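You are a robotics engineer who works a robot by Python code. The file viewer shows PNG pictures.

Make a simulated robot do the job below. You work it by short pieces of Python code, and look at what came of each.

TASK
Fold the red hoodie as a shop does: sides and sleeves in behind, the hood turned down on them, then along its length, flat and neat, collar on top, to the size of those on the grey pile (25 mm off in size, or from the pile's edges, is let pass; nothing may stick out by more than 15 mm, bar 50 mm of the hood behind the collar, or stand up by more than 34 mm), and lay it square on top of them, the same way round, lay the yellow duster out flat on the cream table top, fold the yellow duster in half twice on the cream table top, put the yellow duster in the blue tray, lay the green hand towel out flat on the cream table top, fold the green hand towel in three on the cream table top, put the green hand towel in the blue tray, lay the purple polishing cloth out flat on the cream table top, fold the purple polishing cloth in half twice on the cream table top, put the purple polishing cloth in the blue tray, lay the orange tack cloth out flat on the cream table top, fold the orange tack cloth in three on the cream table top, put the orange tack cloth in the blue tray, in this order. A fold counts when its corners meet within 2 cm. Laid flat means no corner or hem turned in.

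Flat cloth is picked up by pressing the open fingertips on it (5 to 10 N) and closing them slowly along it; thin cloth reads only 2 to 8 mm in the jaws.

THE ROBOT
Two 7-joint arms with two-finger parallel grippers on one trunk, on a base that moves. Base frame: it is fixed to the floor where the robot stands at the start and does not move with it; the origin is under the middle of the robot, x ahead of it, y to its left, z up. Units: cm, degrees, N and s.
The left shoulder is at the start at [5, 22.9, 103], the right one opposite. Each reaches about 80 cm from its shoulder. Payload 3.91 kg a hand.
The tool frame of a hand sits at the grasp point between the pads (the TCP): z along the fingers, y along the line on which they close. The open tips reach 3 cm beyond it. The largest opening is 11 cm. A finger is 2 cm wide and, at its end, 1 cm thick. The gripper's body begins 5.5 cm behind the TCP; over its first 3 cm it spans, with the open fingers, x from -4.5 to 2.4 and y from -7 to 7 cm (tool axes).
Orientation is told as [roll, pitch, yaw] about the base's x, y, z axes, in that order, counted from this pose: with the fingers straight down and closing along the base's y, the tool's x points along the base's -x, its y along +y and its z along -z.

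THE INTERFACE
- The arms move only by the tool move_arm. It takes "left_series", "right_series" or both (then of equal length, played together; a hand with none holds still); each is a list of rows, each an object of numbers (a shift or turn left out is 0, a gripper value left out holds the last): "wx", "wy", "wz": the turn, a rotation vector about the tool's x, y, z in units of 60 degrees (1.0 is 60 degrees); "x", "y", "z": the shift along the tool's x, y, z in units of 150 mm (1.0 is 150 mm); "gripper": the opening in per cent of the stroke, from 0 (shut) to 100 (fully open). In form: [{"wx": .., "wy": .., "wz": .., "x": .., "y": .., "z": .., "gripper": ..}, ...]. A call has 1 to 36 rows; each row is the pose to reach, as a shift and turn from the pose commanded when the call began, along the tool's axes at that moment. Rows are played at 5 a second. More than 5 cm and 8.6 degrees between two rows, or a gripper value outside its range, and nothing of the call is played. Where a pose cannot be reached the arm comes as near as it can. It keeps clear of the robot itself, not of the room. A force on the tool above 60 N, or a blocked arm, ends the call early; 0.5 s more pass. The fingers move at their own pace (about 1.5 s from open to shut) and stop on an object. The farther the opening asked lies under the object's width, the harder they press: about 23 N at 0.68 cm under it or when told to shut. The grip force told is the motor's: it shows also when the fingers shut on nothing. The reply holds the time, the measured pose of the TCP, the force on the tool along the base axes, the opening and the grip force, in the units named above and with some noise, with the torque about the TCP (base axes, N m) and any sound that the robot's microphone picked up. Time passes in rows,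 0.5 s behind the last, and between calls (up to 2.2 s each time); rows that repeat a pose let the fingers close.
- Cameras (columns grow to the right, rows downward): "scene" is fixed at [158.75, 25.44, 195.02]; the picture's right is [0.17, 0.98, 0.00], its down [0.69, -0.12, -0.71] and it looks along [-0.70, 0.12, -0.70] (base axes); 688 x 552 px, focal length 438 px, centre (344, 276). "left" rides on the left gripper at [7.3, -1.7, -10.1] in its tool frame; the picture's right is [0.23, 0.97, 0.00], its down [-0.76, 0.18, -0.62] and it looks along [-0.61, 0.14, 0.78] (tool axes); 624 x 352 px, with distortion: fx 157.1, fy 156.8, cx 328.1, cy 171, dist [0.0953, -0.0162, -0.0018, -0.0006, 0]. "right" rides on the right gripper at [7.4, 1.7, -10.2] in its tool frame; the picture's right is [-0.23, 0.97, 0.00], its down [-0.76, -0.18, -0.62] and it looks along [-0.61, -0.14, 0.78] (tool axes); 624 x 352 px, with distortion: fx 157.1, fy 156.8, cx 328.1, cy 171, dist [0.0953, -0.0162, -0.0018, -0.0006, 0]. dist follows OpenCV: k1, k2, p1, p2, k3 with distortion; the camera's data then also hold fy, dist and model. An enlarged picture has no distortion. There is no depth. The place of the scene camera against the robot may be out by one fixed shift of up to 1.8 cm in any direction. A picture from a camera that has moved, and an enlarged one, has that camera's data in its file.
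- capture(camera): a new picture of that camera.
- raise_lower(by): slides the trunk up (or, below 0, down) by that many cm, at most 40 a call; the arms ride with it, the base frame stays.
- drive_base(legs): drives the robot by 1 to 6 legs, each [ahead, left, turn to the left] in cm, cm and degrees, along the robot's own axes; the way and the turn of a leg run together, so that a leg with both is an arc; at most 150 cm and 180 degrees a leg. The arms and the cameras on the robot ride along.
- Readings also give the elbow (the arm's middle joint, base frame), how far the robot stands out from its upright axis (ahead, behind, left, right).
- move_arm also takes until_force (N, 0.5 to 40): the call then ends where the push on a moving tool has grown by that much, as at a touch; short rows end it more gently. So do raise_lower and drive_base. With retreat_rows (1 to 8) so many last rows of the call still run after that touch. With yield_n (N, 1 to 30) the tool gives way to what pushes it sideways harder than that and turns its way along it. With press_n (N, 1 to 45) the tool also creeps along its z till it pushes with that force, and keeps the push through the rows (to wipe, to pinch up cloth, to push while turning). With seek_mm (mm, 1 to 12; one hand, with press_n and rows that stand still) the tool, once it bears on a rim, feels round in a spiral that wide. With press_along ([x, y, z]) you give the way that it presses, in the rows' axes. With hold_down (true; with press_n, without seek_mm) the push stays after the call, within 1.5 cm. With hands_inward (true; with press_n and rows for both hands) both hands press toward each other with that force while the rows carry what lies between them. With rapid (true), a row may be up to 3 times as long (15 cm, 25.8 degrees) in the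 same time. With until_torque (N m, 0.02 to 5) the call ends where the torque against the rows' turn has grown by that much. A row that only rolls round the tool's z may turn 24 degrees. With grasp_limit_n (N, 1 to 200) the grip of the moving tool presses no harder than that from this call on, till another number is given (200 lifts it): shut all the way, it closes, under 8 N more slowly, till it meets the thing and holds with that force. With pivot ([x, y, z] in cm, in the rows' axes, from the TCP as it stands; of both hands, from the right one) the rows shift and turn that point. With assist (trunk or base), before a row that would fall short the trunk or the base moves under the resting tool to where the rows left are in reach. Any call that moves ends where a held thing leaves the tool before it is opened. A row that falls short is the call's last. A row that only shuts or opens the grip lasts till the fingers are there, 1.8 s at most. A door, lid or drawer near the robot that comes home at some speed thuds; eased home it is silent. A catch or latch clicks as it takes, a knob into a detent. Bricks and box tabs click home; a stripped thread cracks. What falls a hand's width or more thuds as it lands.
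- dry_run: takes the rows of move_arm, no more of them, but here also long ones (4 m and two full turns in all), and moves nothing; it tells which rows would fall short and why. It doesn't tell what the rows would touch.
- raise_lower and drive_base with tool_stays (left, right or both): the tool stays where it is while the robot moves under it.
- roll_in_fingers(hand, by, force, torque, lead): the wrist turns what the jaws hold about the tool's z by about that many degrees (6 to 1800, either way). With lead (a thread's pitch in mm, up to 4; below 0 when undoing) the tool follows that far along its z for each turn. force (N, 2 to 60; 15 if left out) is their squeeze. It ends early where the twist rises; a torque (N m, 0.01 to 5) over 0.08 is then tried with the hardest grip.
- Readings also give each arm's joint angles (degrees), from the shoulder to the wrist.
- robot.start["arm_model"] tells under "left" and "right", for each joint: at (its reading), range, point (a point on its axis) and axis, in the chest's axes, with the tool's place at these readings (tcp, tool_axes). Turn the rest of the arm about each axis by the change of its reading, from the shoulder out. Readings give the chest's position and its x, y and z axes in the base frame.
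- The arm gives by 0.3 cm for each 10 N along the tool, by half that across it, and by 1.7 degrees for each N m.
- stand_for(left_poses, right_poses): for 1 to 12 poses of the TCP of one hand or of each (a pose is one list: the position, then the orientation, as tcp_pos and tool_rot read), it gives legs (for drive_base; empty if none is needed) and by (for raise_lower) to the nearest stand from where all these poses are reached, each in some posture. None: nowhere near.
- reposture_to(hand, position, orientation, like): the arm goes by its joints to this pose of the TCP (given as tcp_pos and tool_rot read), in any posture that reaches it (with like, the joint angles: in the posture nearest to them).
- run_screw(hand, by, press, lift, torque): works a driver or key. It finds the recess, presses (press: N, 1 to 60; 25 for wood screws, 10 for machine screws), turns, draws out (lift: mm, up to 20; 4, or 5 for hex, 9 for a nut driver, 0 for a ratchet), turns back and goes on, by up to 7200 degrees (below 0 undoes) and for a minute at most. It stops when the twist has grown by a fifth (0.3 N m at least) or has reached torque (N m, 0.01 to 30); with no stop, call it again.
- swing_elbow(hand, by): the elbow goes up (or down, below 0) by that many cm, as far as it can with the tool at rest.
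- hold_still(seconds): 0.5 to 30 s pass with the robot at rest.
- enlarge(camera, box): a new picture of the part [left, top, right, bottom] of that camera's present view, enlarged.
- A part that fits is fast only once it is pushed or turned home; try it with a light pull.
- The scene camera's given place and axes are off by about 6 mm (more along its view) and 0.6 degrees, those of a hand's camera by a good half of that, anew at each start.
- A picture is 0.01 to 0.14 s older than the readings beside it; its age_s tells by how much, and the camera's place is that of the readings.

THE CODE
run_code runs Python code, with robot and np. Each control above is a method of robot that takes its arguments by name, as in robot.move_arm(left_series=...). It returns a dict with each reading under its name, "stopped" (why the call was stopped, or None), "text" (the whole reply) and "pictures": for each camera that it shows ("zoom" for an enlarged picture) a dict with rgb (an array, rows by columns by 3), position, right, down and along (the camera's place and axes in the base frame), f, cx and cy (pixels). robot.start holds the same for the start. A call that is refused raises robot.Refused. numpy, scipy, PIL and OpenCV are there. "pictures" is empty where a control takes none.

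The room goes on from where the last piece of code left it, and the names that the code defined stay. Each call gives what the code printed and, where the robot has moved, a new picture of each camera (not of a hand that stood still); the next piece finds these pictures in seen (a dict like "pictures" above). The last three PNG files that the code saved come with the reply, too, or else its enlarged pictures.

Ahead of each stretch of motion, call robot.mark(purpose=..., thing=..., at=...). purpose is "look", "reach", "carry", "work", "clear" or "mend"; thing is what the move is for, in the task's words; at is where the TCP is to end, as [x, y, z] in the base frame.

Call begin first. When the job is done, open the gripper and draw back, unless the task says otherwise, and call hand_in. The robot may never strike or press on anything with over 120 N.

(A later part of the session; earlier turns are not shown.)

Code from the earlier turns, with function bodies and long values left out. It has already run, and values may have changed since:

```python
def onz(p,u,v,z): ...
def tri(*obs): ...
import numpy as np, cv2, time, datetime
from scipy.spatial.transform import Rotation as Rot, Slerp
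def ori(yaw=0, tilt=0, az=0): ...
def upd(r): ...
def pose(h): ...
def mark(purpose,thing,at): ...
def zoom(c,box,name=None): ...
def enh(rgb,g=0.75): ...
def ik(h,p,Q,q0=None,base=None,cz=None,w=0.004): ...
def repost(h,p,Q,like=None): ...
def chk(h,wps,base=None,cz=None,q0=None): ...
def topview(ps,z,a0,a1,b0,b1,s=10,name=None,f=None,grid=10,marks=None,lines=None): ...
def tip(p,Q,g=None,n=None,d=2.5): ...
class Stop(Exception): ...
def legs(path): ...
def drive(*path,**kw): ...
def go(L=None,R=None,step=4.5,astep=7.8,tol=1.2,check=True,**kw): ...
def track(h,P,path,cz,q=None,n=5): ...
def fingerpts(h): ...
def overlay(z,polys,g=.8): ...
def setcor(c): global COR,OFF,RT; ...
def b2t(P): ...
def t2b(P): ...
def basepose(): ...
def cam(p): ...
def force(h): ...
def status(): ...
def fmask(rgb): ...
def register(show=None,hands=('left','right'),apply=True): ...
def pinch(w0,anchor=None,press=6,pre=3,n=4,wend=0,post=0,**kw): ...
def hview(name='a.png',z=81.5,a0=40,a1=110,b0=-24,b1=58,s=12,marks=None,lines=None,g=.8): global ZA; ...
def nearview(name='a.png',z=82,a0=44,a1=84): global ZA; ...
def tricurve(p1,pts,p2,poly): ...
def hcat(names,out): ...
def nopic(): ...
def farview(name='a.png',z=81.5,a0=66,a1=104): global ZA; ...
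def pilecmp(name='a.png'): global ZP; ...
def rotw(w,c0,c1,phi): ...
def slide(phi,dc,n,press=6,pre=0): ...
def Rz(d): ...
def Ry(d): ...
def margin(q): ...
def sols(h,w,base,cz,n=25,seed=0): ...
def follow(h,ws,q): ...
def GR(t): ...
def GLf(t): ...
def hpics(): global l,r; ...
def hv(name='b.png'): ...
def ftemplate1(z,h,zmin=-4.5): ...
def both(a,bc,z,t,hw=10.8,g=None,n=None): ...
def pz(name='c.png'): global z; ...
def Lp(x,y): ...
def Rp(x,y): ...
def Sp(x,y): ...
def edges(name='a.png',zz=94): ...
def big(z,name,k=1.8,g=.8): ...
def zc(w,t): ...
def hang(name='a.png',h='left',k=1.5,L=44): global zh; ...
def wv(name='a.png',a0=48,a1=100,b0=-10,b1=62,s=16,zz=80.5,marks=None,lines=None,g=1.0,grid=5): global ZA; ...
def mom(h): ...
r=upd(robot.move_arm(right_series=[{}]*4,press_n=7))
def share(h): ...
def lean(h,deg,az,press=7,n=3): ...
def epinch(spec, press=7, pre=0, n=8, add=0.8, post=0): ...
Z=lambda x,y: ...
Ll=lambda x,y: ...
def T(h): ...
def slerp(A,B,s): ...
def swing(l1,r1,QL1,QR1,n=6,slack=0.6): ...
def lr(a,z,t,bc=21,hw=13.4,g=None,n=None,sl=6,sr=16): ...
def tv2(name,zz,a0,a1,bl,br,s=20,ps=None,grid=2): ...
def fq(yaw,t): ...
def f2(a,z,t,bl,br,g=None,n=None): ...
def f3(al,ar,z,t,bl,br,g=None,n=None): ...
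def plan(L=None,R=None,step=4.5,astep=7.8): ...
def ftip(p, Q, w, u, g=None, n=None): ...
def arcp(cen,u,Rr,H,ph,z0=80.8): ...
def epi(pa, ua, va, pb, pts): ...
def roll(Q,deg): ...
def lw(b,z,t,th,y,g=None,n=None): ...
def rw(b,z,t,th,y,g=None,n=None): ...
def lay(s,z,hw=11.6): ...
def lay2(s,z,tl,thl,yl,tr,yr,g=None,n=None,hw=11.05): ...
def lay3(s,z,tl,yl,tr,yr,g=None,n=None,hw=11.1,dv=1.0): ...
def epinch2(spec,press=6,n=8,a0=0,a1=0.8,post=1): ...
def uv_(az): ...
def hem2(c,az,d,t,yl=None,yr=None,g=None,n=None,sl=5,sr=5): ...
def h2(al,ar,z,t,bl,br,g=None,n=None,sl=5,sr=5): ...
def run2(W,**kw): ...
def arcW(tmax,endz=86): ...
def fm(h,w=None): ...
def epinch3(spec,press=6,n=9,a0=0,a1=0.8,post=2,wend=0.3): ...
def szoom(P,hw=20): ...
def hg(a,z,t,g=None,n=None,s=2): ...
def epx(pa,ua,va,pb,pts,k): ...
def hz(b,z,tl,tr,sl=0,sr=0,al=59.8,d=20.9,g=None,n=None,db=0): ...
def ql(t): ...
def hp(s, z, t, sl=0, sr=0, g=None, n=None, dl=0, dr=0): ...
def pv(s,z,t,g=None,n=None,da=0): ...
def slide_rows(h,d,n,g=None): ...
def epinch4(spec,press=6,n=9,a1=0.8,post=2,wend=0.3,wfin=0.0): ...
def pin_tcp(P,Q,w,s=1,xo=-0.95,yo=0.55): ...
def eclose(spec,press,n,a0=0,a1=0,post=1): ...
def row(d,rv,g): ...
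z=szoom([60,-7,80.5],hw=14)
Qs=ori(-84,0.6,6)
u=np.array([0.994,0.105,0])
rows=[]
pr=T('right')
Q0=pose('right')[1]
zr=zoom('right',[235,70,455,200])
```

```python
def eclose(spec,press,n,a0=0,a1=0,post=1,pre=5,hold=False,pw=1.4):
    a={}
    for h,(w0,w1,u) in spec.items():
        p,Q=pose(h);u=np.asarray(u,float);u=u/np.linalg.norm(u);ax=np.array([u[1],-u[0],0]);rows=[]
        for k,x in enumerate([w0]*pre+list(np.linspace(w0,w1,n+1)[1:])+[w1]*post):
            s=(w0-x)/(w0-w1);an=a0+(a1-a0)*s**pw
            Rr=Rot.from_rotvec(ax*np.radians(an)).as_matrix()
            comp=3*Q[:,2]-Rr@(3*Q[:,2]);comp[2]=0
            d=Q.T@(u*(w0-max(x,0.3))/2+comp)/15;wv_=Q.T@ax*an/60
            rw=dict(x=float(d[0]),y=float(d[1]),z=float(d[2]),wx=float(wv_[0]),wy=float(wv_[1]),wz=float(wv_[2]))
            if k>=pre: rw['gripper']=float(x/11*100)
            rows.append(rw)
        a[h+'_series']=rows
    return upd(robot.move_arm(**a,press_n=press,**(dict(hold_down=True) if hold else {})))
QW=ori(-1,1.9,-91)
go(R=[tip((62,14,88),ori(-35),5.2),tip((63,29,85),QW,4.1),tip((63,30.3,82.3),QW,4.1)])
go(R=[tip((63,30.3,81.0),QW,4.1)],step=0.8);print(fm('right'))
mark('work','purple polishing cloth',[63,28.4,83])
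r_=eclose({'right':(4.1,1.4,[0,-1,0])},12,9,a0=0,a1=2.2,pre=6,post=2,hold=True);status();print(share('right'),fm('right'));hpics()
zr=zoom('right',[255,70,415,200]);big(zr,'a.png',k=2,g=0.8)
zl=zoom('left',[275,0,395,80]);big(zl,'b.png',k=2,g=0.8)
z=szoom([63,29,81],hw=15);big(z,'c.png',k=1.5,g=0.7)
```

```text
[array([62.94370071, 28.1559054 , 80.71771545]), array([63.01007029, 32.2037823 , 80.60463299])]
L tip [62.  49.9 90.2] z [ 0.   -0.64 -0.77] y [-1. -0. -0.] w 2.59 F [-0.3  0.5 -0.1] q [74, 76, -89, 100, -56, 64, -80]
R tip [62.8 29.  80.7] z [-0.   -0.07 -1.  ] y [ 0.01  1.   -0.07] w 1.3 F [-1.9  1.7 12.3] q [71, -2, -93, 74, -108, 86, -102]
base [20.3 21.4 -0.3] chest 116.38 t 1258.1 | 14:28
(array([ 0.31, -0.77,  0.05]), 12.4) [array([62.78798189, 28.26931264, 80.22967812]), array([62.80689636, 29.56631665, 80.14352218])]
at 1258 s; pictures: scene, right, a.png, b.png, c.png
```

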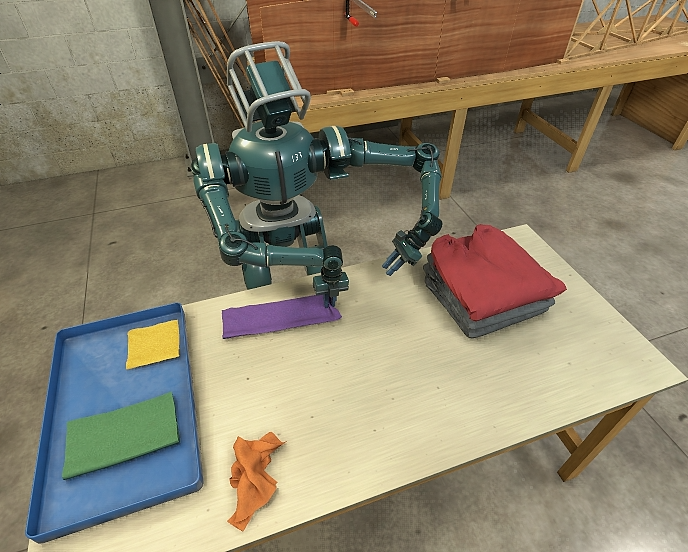

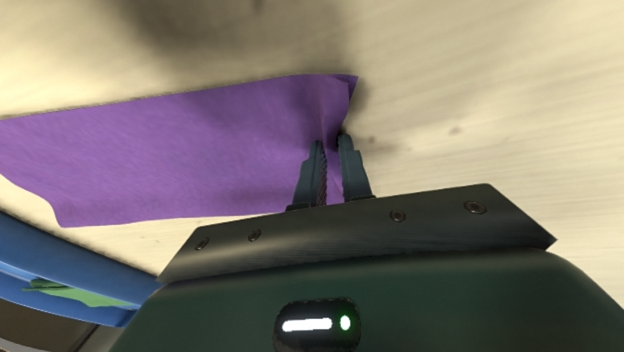

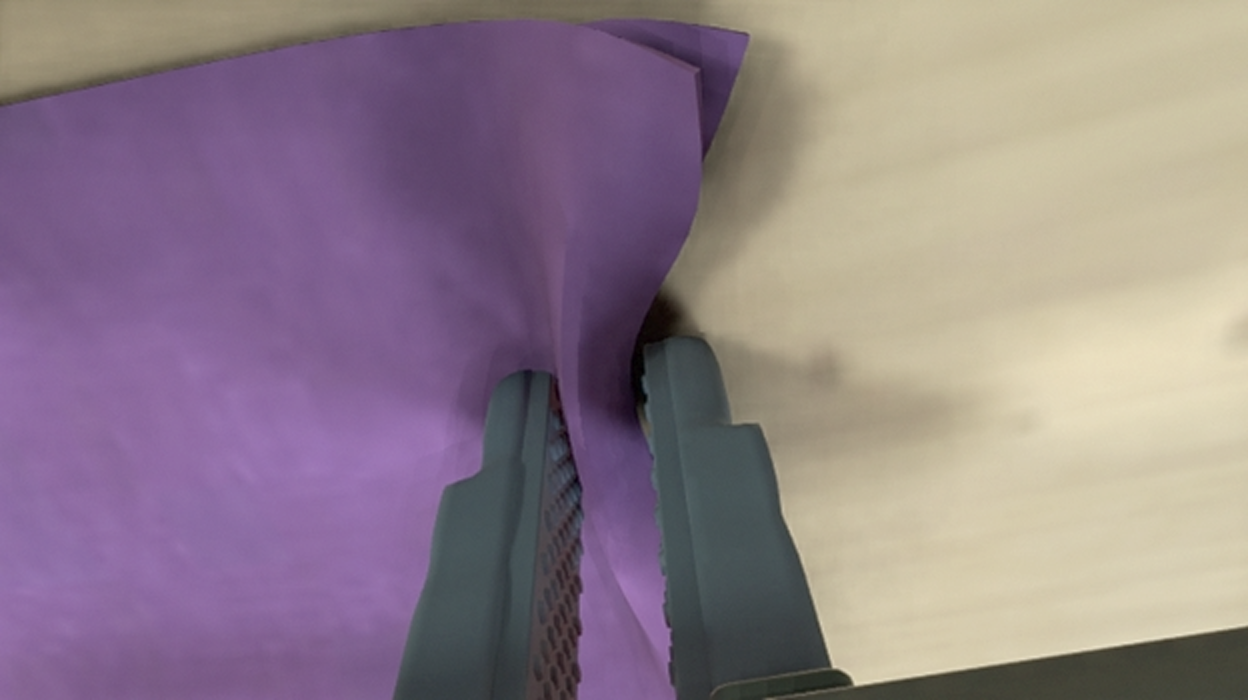

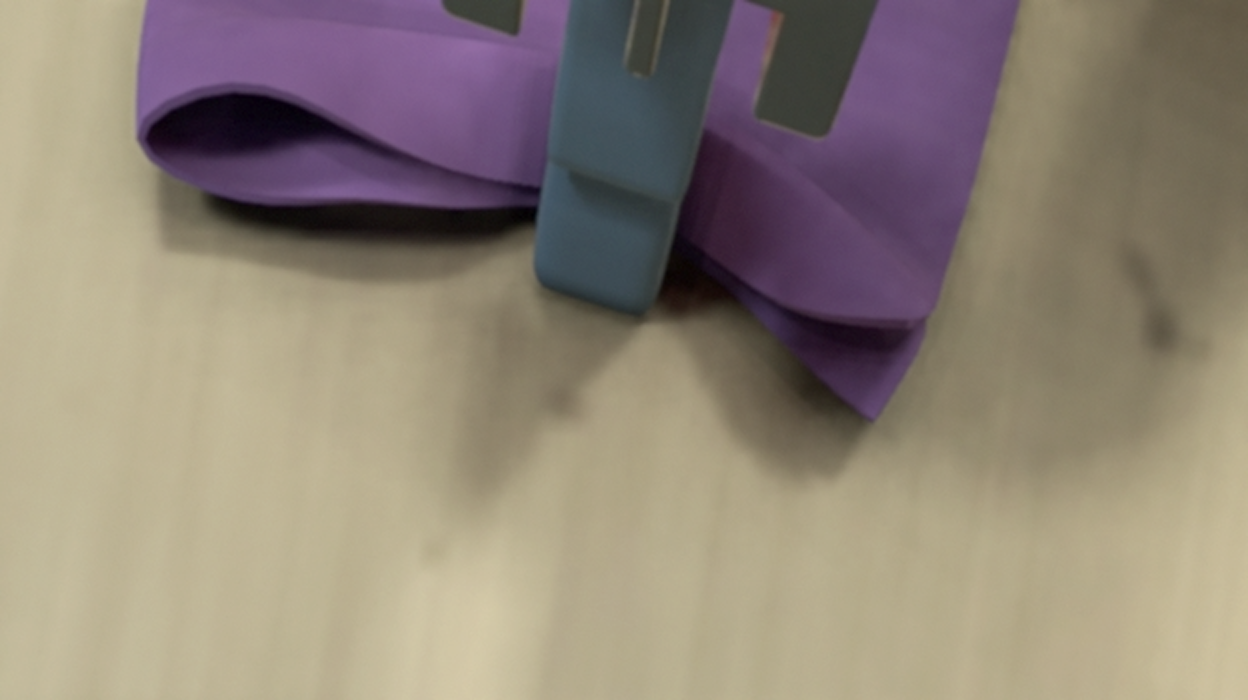

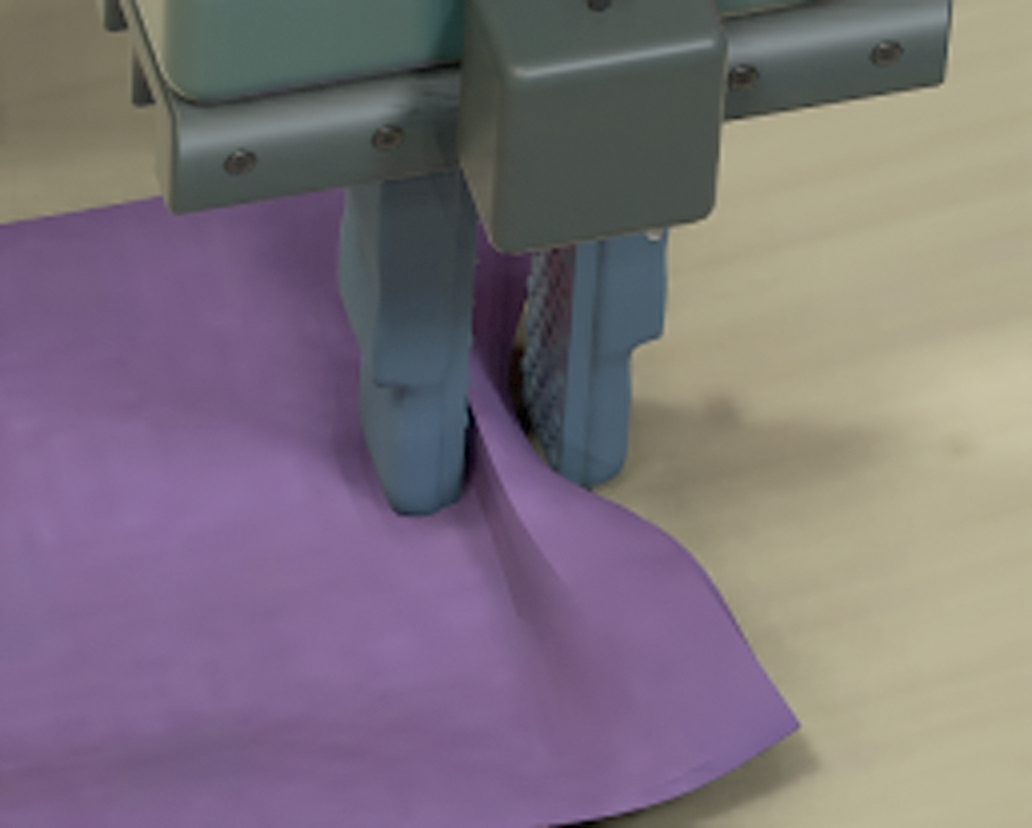

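```python
import inspect
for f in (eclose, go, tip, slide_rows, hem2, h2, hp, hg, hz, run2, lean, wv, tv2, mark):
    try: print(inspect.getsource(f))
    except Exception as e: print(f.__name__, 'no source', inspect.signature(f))
status()
hpics()
big(r,'r.png',2,1.0)
```

```text
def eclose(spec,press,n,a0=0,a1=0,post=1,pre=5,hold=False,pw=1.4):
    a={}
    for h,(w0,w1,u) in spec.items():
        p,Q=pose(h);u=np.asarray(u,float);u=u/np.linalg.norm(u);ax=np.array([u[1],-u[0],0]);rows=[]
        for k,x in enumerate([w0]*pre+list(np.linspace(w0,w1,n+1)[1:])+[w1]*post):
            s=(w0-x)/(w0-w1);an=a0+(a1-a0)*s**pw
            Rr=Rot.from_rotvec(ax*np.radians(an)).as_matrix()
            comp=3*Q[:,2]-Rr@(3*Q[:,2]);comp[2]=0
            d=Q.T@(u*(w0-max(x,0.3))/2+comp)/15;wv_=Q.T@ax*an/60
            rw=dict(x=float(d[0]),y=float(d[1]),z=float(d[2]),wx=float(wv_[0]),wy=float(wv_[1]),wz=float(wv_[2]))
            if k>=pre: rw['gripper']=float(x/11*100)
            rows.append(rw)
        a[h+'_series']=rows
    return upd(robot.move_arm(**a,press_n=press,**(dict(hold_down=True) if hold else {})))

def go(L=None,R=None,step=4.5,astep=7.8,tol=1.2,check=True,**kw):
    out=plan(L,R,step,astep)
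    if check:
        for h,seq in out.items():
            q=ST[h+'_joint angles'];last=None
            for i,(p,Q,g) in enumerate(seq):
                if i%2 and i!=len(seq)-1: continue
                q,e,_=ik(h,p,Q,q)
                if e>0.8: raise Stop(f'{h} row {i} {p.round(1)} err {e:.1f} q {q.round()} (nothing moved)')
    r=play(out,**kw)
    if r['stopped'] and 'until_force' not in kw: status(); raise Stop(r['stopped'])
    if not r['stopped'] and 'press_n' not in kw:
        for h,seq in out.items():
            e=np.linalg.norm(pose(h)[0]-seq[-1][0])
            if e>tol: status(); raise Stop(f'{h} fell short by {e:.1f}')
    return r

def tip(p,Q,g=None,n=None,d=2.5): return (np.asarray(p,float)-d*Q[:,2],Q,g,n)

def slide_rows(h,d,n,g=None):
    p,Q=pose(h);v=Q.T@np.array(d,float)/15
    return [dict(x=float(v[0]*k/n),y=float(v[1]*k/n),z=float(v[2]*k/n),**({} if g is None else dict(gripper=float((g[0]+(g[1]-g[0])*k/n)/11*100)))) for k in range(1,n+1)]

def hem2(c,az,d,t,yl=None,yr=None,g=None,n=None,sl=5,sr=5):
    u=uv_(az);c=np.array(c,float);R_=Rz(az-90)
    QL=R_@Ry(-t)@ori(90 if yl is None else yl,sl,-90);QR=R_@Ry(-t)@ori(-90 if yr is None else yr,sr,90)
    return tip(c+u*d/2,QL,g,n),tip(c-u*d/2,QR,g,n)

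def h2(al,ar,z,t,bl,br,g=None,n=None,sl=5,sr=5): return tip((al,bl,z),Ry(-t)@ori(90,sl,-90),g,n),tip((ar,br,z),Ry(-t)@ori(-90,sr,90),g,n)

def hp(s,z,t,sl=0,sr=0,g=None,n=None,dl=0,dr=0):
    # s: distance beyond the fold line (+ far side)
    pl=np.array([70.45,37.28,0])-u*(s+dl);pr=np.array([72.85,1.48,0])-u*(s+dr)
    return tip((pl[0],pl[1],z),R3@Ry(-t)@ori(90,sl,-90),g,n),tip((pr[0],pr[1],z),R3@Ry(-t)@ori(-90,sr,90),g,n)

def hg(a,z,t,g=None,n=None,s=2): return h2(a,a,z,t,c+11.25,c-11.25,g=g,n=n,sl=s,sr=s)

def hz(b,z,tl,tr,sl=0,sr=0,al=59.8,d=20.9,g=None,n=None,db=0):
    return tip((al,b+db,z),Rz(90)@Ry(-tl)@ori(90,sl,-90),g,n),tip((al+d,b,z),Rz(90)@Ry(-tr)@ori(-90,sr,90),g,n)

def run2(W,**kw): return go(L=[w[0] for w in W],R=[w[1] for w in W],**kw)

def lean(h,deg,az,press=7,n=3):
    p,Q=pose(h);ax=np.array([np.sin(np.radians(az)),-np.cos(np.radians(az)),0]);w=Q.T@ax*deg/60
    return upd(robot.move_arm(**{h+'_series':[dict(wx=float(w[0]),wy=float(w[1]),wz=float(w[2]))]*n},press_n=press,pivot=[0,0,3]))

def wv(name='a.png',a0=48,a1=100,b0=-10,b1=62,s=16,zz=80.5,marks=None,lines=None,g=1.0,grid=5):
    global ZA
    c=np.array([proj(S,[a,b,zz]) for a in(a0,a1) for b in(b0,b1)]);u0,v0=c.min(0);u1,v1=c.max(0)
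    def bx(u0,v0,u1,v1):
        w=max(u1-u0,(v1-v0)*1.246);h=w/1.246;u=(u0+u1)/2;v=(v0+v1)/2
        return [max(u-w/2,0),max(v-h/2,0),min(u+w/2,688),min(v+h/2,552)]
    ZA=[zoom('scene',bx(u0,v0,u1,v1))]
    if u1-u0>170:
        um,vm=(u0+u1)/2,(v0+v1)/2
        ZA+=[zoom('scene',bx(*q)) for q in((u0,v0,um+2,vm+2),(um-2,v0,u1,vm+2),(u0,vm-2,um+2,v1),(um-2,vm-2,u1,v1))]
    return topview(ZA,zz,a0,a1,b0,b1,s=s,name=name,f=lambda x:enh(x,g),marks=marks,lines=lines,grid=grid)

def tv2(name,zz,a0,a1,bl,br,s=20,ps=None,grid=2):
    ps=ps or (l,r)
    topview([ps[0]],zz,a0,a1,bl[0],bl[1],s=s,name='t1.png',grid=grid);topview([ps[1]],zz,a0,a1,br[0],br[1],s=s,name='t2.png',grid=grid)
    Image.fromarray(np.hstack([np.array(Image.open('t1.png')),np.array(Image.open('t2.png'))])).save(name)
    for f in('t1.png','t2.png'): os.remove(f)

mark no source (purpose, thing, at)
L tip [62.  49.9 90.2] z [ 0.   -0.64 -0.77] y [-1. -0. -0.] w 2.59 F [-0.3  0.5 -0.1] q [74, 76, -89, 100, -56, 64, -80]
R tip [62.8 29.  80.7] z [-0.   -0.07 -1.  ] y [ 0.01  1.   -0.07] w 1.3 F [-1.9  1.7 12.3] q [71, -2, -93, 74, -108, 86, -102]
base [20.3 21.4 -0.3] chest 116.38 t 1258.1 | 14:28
at 1258 s; pictures: r.png
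```

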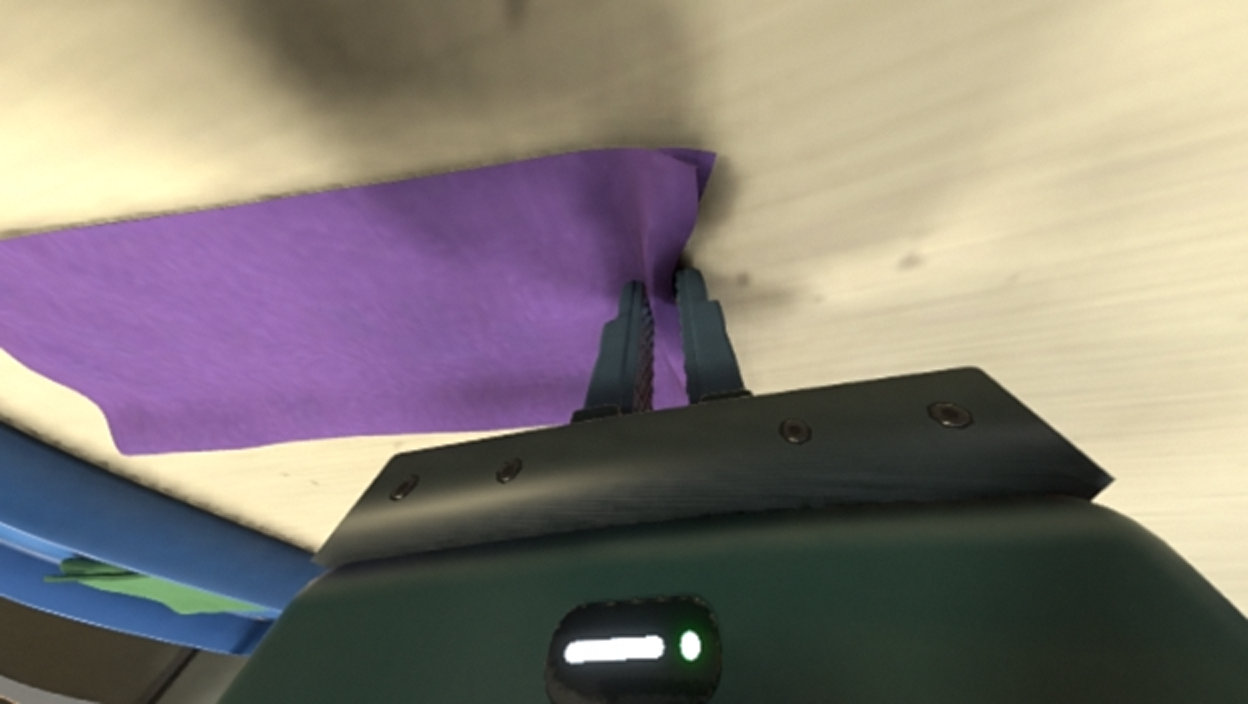

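```python
mark('work','purple polishing cloth',[62.8,28.6,83.2])
eclose({'right':(1.3,0,[0,-1,0])},12,4,a1=2,pre=4,post=3)
status();hpics()
z=zoom('right',[250,40,420,230]);big(z,'r.png',1,1.0)
z=zoom('left',[150,0,500,200]);big(z,'l.png',1,1.0)
```

```text
L tip [62.  49.9 90.2] z [ 0.   -0.64 -0.77] y [-1. -0. -0.] w 2.59 F [ 0.4  0.3 -0.4] q [74, 76, -89, 100, -56, 64, -80]
R tip [62.8 28.5 80.6] z [ 0.  -0.1 -1. ] y [ 0.02  1.   -0.1 ] w 0.74 F [-0.1  2.5 12.3] q [72, -3, -94, 73, -108, 88, -101]
base [20.3 21.4 -0.3] chest 116.38 t 1260.5 | 14:29
at 1261 s; pictures: scene, right, r.png, l.png
```

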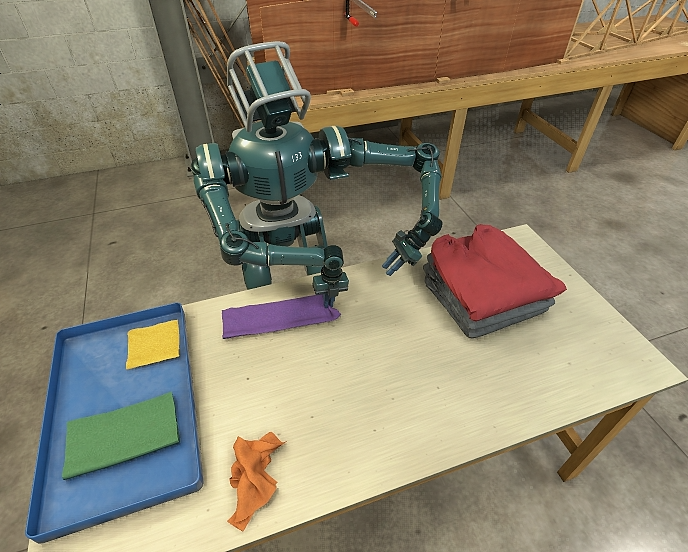

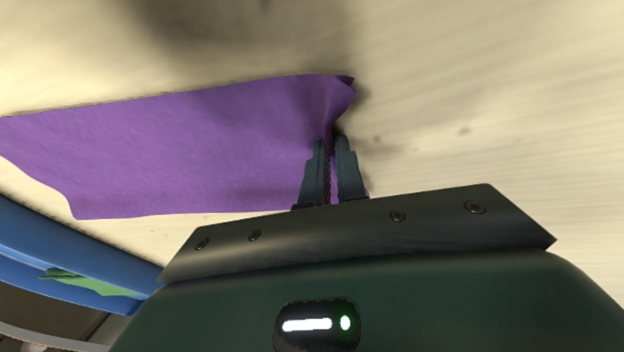

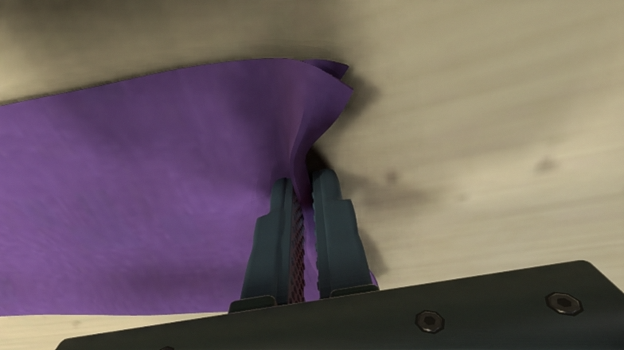

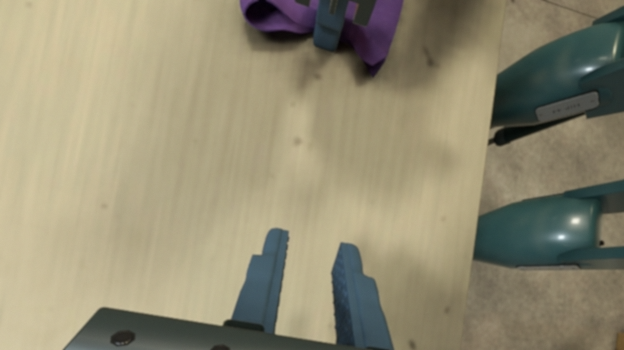

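```python
mark('work','purple polishing cloth',[60.7,-3.5,84])
def tl(yaw,t): # t>0: fingers point to +b
    return ori(yaw,abs(t),90+yaw if t>=0 else -90+yaw)
W=[tip((62.7,27.8,84.5),tl(-1,-8)),tip((62.5,24.3,90),tl(-2,-6)),tip((62.1,18.3,93.3),tl(-3,2)),tip((61.8,12.4,94),tl(-4,12)),tip((61.4,6.5,92.6),tl(-5,22)),tip((61.1,1.8,89),tl(-6,31))]
print(chk('right',W))
go(R=W,step=2.5)
status();hpics()
z=szoom([62,8,84],20);big(z,'s.png',1,1.0)
big(r,'r.png',2,1.0)
```

```text
r [63. 28. 87.] [  76   -3  -92   76 -105   93 -100] err 0.0 elbow [ 55.   2. 109.]
r [63. 25. 92.] [  80    6  -87   87 -101   97  -97] err 0.0 elbow [ 56.  -3. 111.]
r [62. 18. 96.] [ 80  22 -81 102 -98  95 -98] err 0.0 elbow [ 54. -11. 111.]
r [62. 12. 96.] [  76   39  -76  112  -95   87 -105] err 0.0 elbow [ 50. -19. 111.]
r [61.  6. 95.] [  69   55  -72  116  -91   76 -117] err 0.0 elbow [ 43. -26. 110.]
r [61.  1. 91.] [  59   67  -71  114  -83   63 -134] err 0.0 elbow [ 38. -29. 110.]
[  59.47101333   66.525502    -70.89808883  114.09761136  -83.43538387
   62.84464768 -134.06987972]
L tip [61.9 49.9 90.1] z [ 0.   -0.64 -0.77] y [-1. -0. -0.] w 2.59 F [ 0.2 -0.6 -0.3] q [74, 76, -89, 100, -56, 64, -80]
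R tip [61.   1.6 88.7] z [ 0.05  0.51 -0.86] y [0.09 0.86 0.51] w 0.7 F [-0.1 -0.7 -0.4] q [59, 67, -71, 114, -84, 63, -134]
base [20.3 21.4 -0.3] chest 116.31 t 1264.3 | 14:30
at 1265 s; pictures: scene, right, s.png, r.png
```

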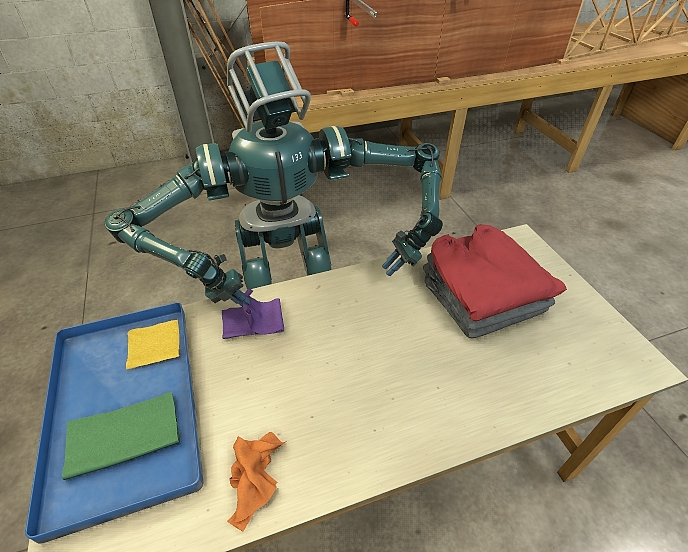

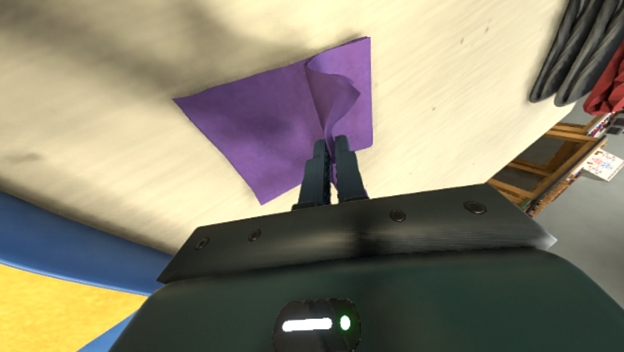

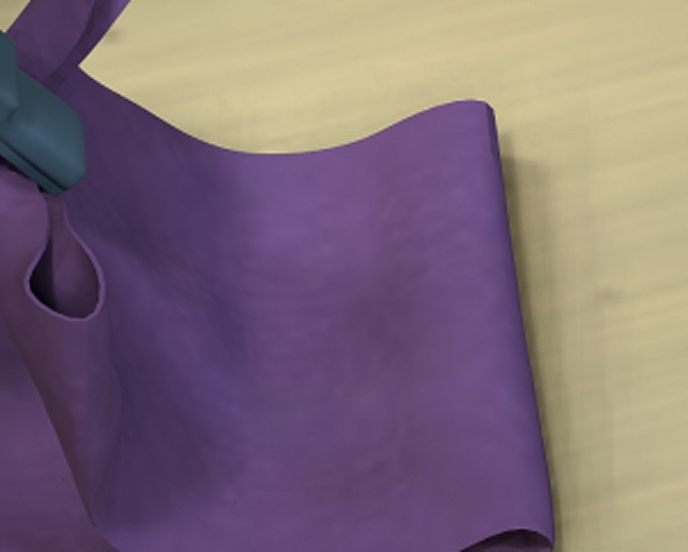

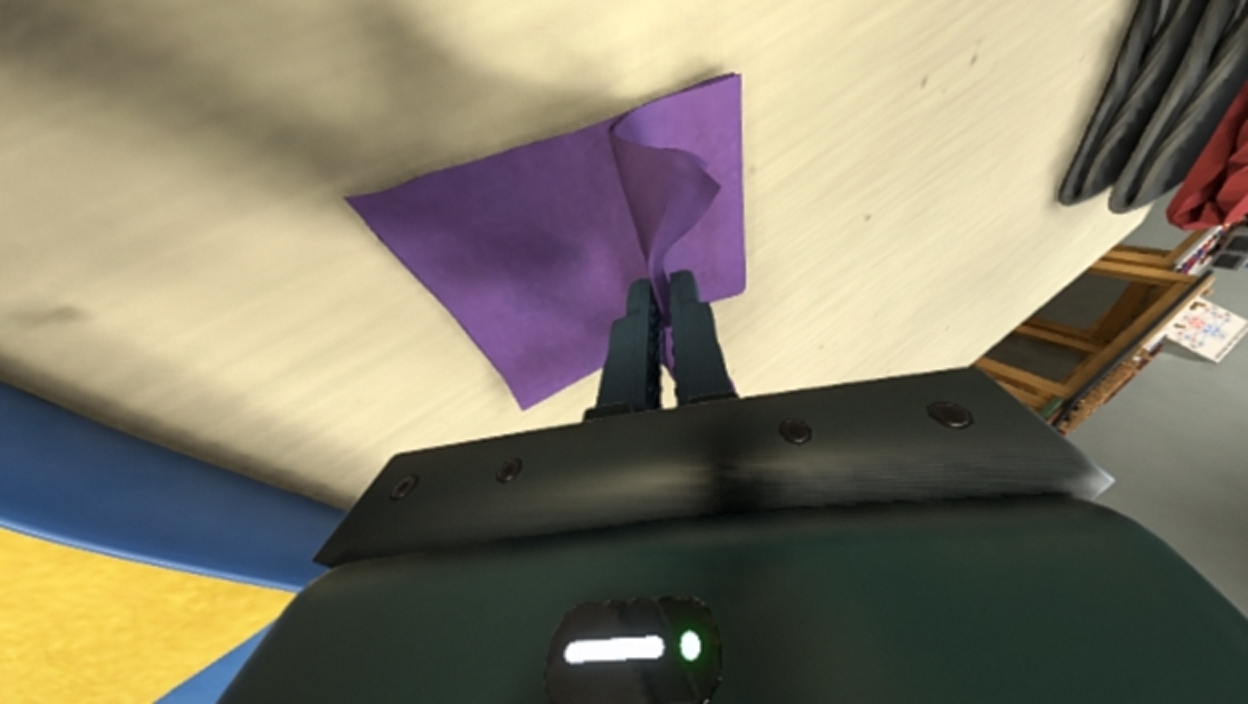

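```python
z=szoom([62,3,84],45);big(z,'s.png',1,1.0)
topview([r],80.6,48,78,-14,22,s=24,name='t.png',grid=2)
z=zoom('right',[280,30,400,170]);big(z,'r.png',1,1.0)
```

```text
at 1265 s; pictures: s.png, t.png, r.png
```

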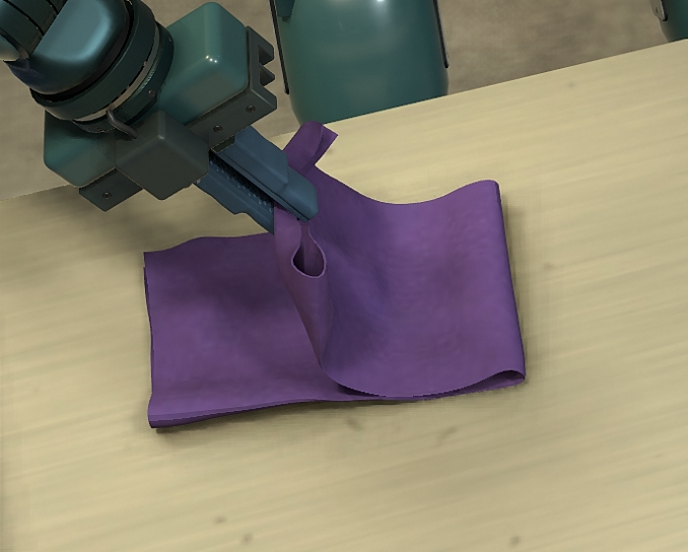

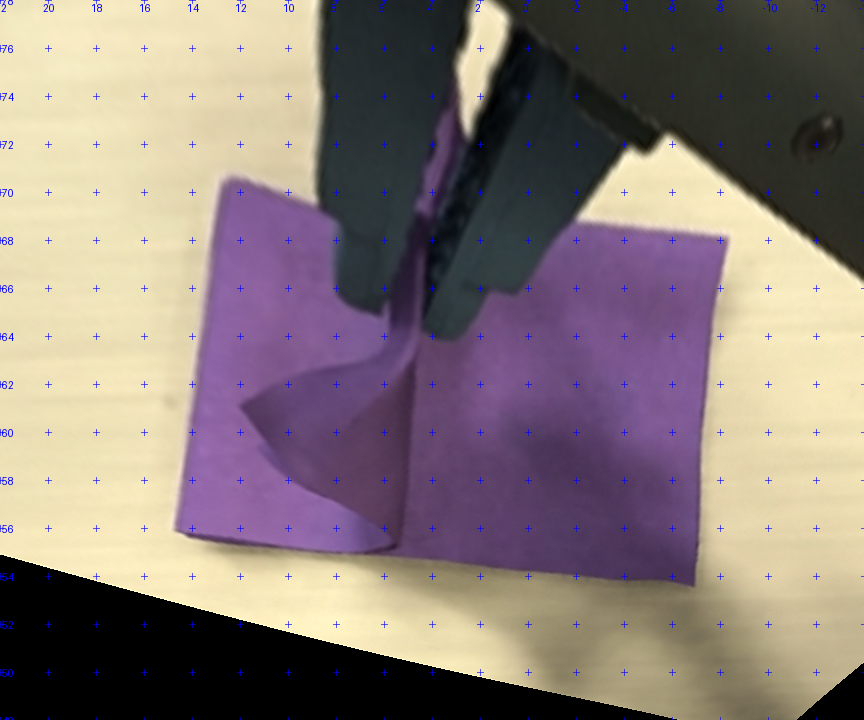

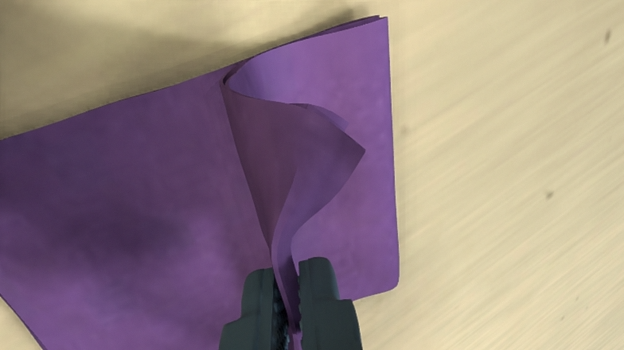

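```python
W=[tip((60.9,-0.9,85.3),tl(-7,37)),tip((60.8,-2.7,82.4),tl(-7,40))]
go(R=W,step=2.0)
status();hpics()
z=szoom([62,1,83],40);big(z,'s.png',1,1.0)
topview([r],81,48,78,-14,22,s=24,name='t.png',grid=2)
z=zoom('right',[200,30,420,200]);big(z,'r.png',1,1.0)
```

```text
L tip [61.9 49.9 90. ] z [ 0.   -0.64 -0.77] y [-1. -0. -0.] w 2.59 F [0.6 0.2 0. ] q [74, 76, -89, 100, -56, 64, -80]
R tip [61.1 -2.6 82.4] z [ 0.08  0.64 -0.77] y [0.1  0.76 0.64] w 0.69 F [ 0.2 -0.4  0. ] q [46, 71, -70, 104, -70, 51, -159]
base [20.3 21.4 -0.3] chest 116.31 t 1265.9 | 14:31
at 1266 s; pictures: scene, right, s.png, t.png, r.png
```

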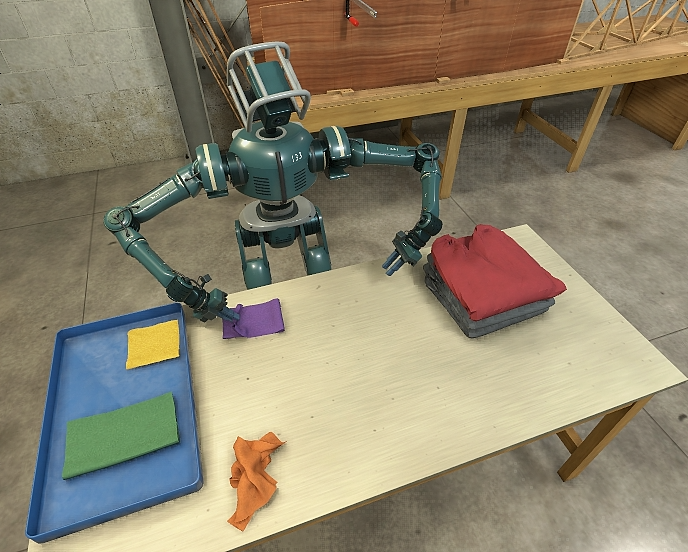

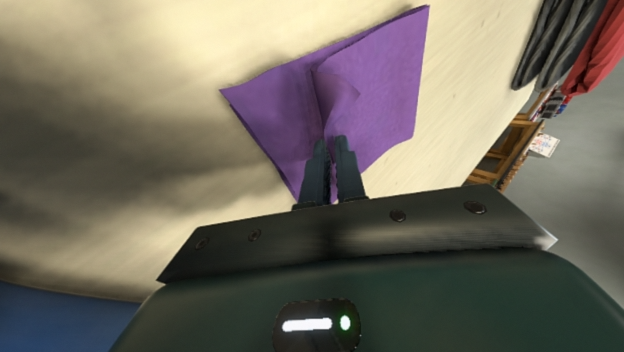

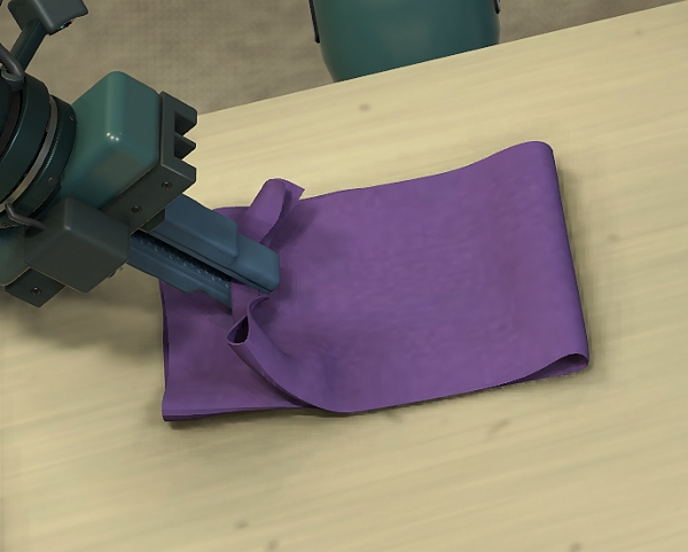

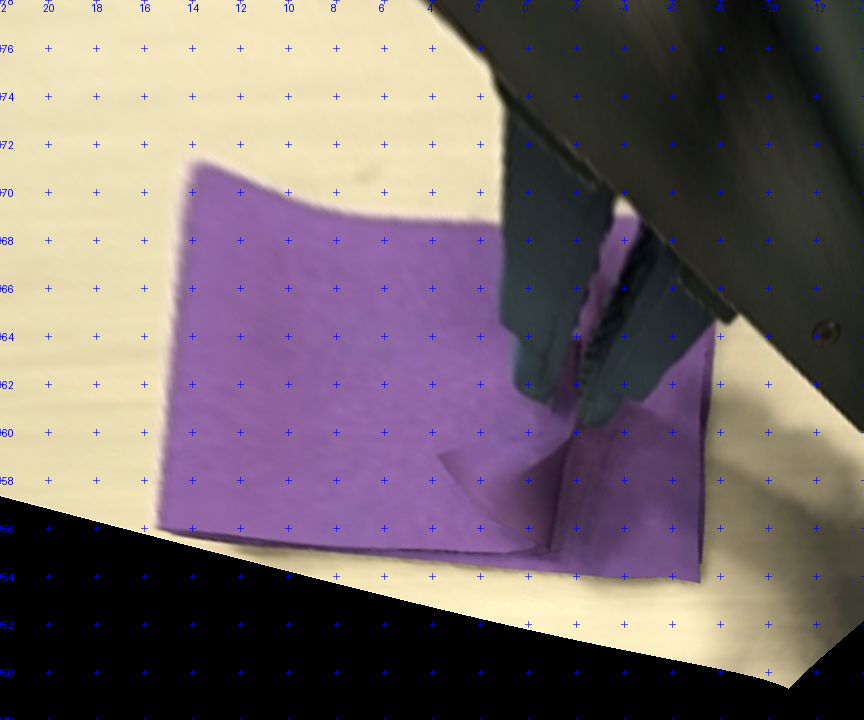

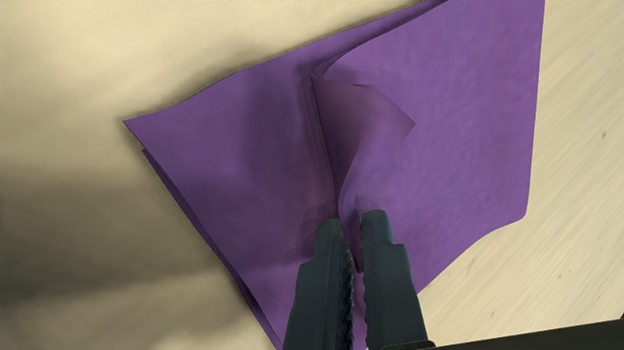

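```python
zs=szoom([62,1,83],40)
zr=zoom('right',[380,0,460,150]);big(zr,'r.png',1,1.0)
for zz in (81,81.5,82,82.5):
    print(zz,'scene far',onz(zs,589,362,zz).round(1),'near',onz(zs,553,152,zz).round(1),'| r far',onz(r,415,137,zz).round(1),'near',onz(r,429,6,zz).round(1))
print('scene base corners',onz(zs,163,418,80.6).round(1), 'r', onz(r,219,90,80.6).round(1))
print(tri((zs,589,362),(r,415,137)),tri((zs,553,152),(r,429,6)))
```

```text
81 scene far [69.1 11.  81. ] near [55.3 12.4 81. ] | r far [72.  14.7 81. ] near [56.  15.4 81. ]
81.5 scene far [69.6 11.  81.5] near [55.8 12.4 81.5] | r far [71.2 13.8 81.5] near [55.9 14.4 81.5]
82 scene far [70.  10.9 82. ] near [56.2 12.3 82. ] | r far [70.4 12.8 82. ] near [55.8 13.4 82. ]
82.5 scene far [70.4 10.9 82.5] near [56.7 12.3 82.5] | r far [69.6 11.9 82.5] near [55.6 12.5 82.5]
scene base corners [65.6 -8.8 80.6] r [53.8 -7.1 80.6]
(array([69.70715306, 11.28737787, 82.32878799]), [0.55, 0.55]) (array([55.88749563, 12.50036775, 82.1509374 ]), [0.38, 0.38])
at 1266 s; pictures: r.png
```

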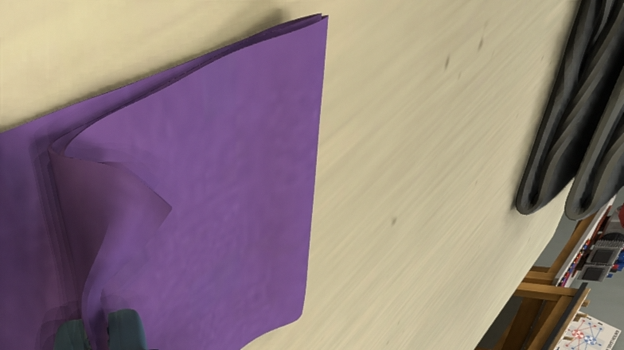

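```python
Q1=tl(-7,38)
p1=np.array([60.7,-3.5,82.4])
W=[tip(p1,Q1),tip(p1+Q1[:,1]*0.9+[0,-0.2,0],tl(-7,35),2.6,4)]
go(R=W,step=2.0)
status();hpics()
z=szoom([62,1,83],40);big(z,'s.png',1,1.0)
z=zoom('right',[200,30,420,200]);big(z,'r.png',1,1.0)
```

```text
L tip [62.  49.9 90. ] z [ 0.   -0.64 -0.77] y [-1. -0. -0.] w 2.59 F [-0.1  0.2 -0.8] q [74, 76, -89, 100, -56, 64, -80]
R tip [60.6 -2.9 82.8] z [ 0.07  0.57 -0.82] y [0.1  0.81 0.57] w 2.55 F [-0.3 -0.1  0.3] q [49, 72, -71, 107, -76, 54, -152]
base [20.3 21.4 -0.3] chest 116.31 t 1267.4 | 14:32
at 1268 s; pictures: scene, right, s.png, r.png
```

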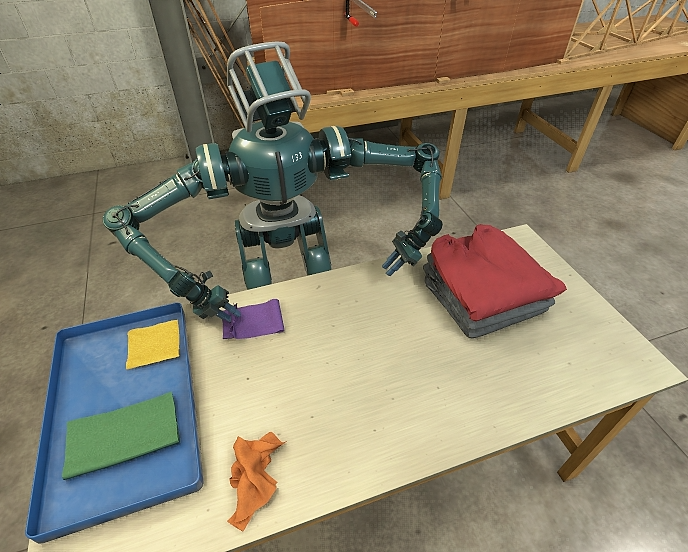

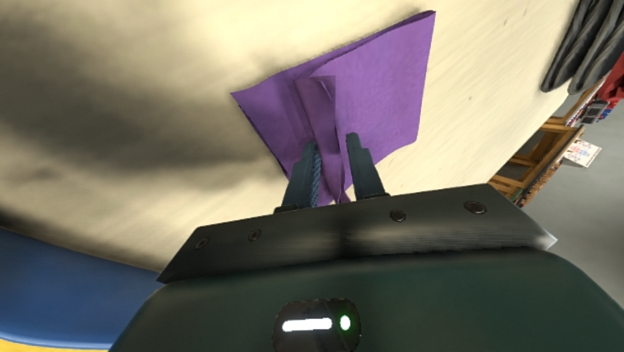

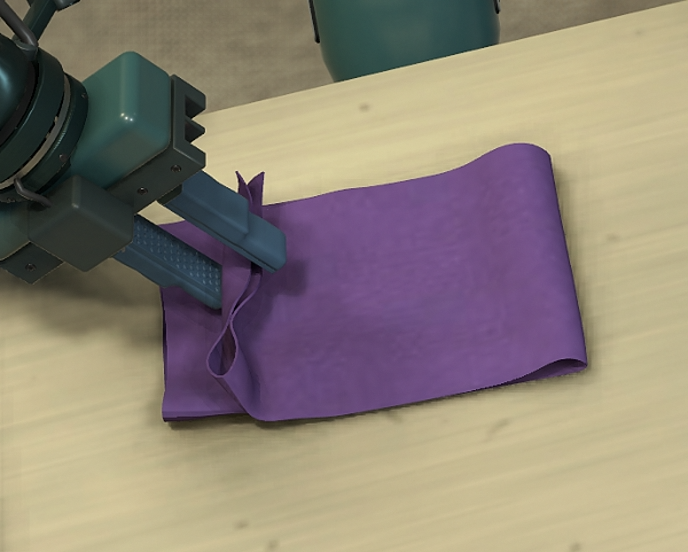

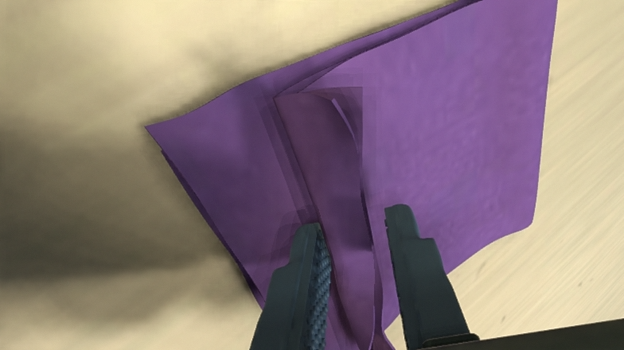

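```python
mark('clear','purple polishing cloth',[60,-10,92])
W=[tip((60.5,-5.0,82.7),tl(-7,25),3.2),tip((60.3,-7.2,82.2),tl(-7,12),3.6),tip((60.1,-9.3,82.0),tl(-7,5),3.6),tip((60,-10.5,85),tl(-7,5),3.6),tip((60,-9,90),tl(-5,5),3.6)]
go(R=W,step=1.6,astep=6)
status();hpics()
z=szoom([62,1,82],40);big(z,'s.png',1,1.0)
topview([r],80.8,48,78,-14,22,s=24,name='t.png',grid=2)
z=zoom('right',[260,30,460,170]);big(z,'r.png',1,1.0)
```

```text
L tip [62.  49.9 90. ] z [ 0.   -0.64 -0.77] y [-1. -0. -0.] w 2.59 F [ 0.3  0.1 -0.6] q [74, 76, -89, 100, -56, 64, -80]
R tip [59.9 -9.3 90.2] z [ 0.01  0.09 -1.  ] y [0.08 0.99 0.09] w 3.55 F [0.2 0.6 0.2] q [64, 71, -69, 116, -96, 86, -132]
base [20.3 21.4 -0.3] chest 116.31 t 1270.7 | 14:32
at 1271 s; pictures: scene, right, s.png, t.png, r.png
```

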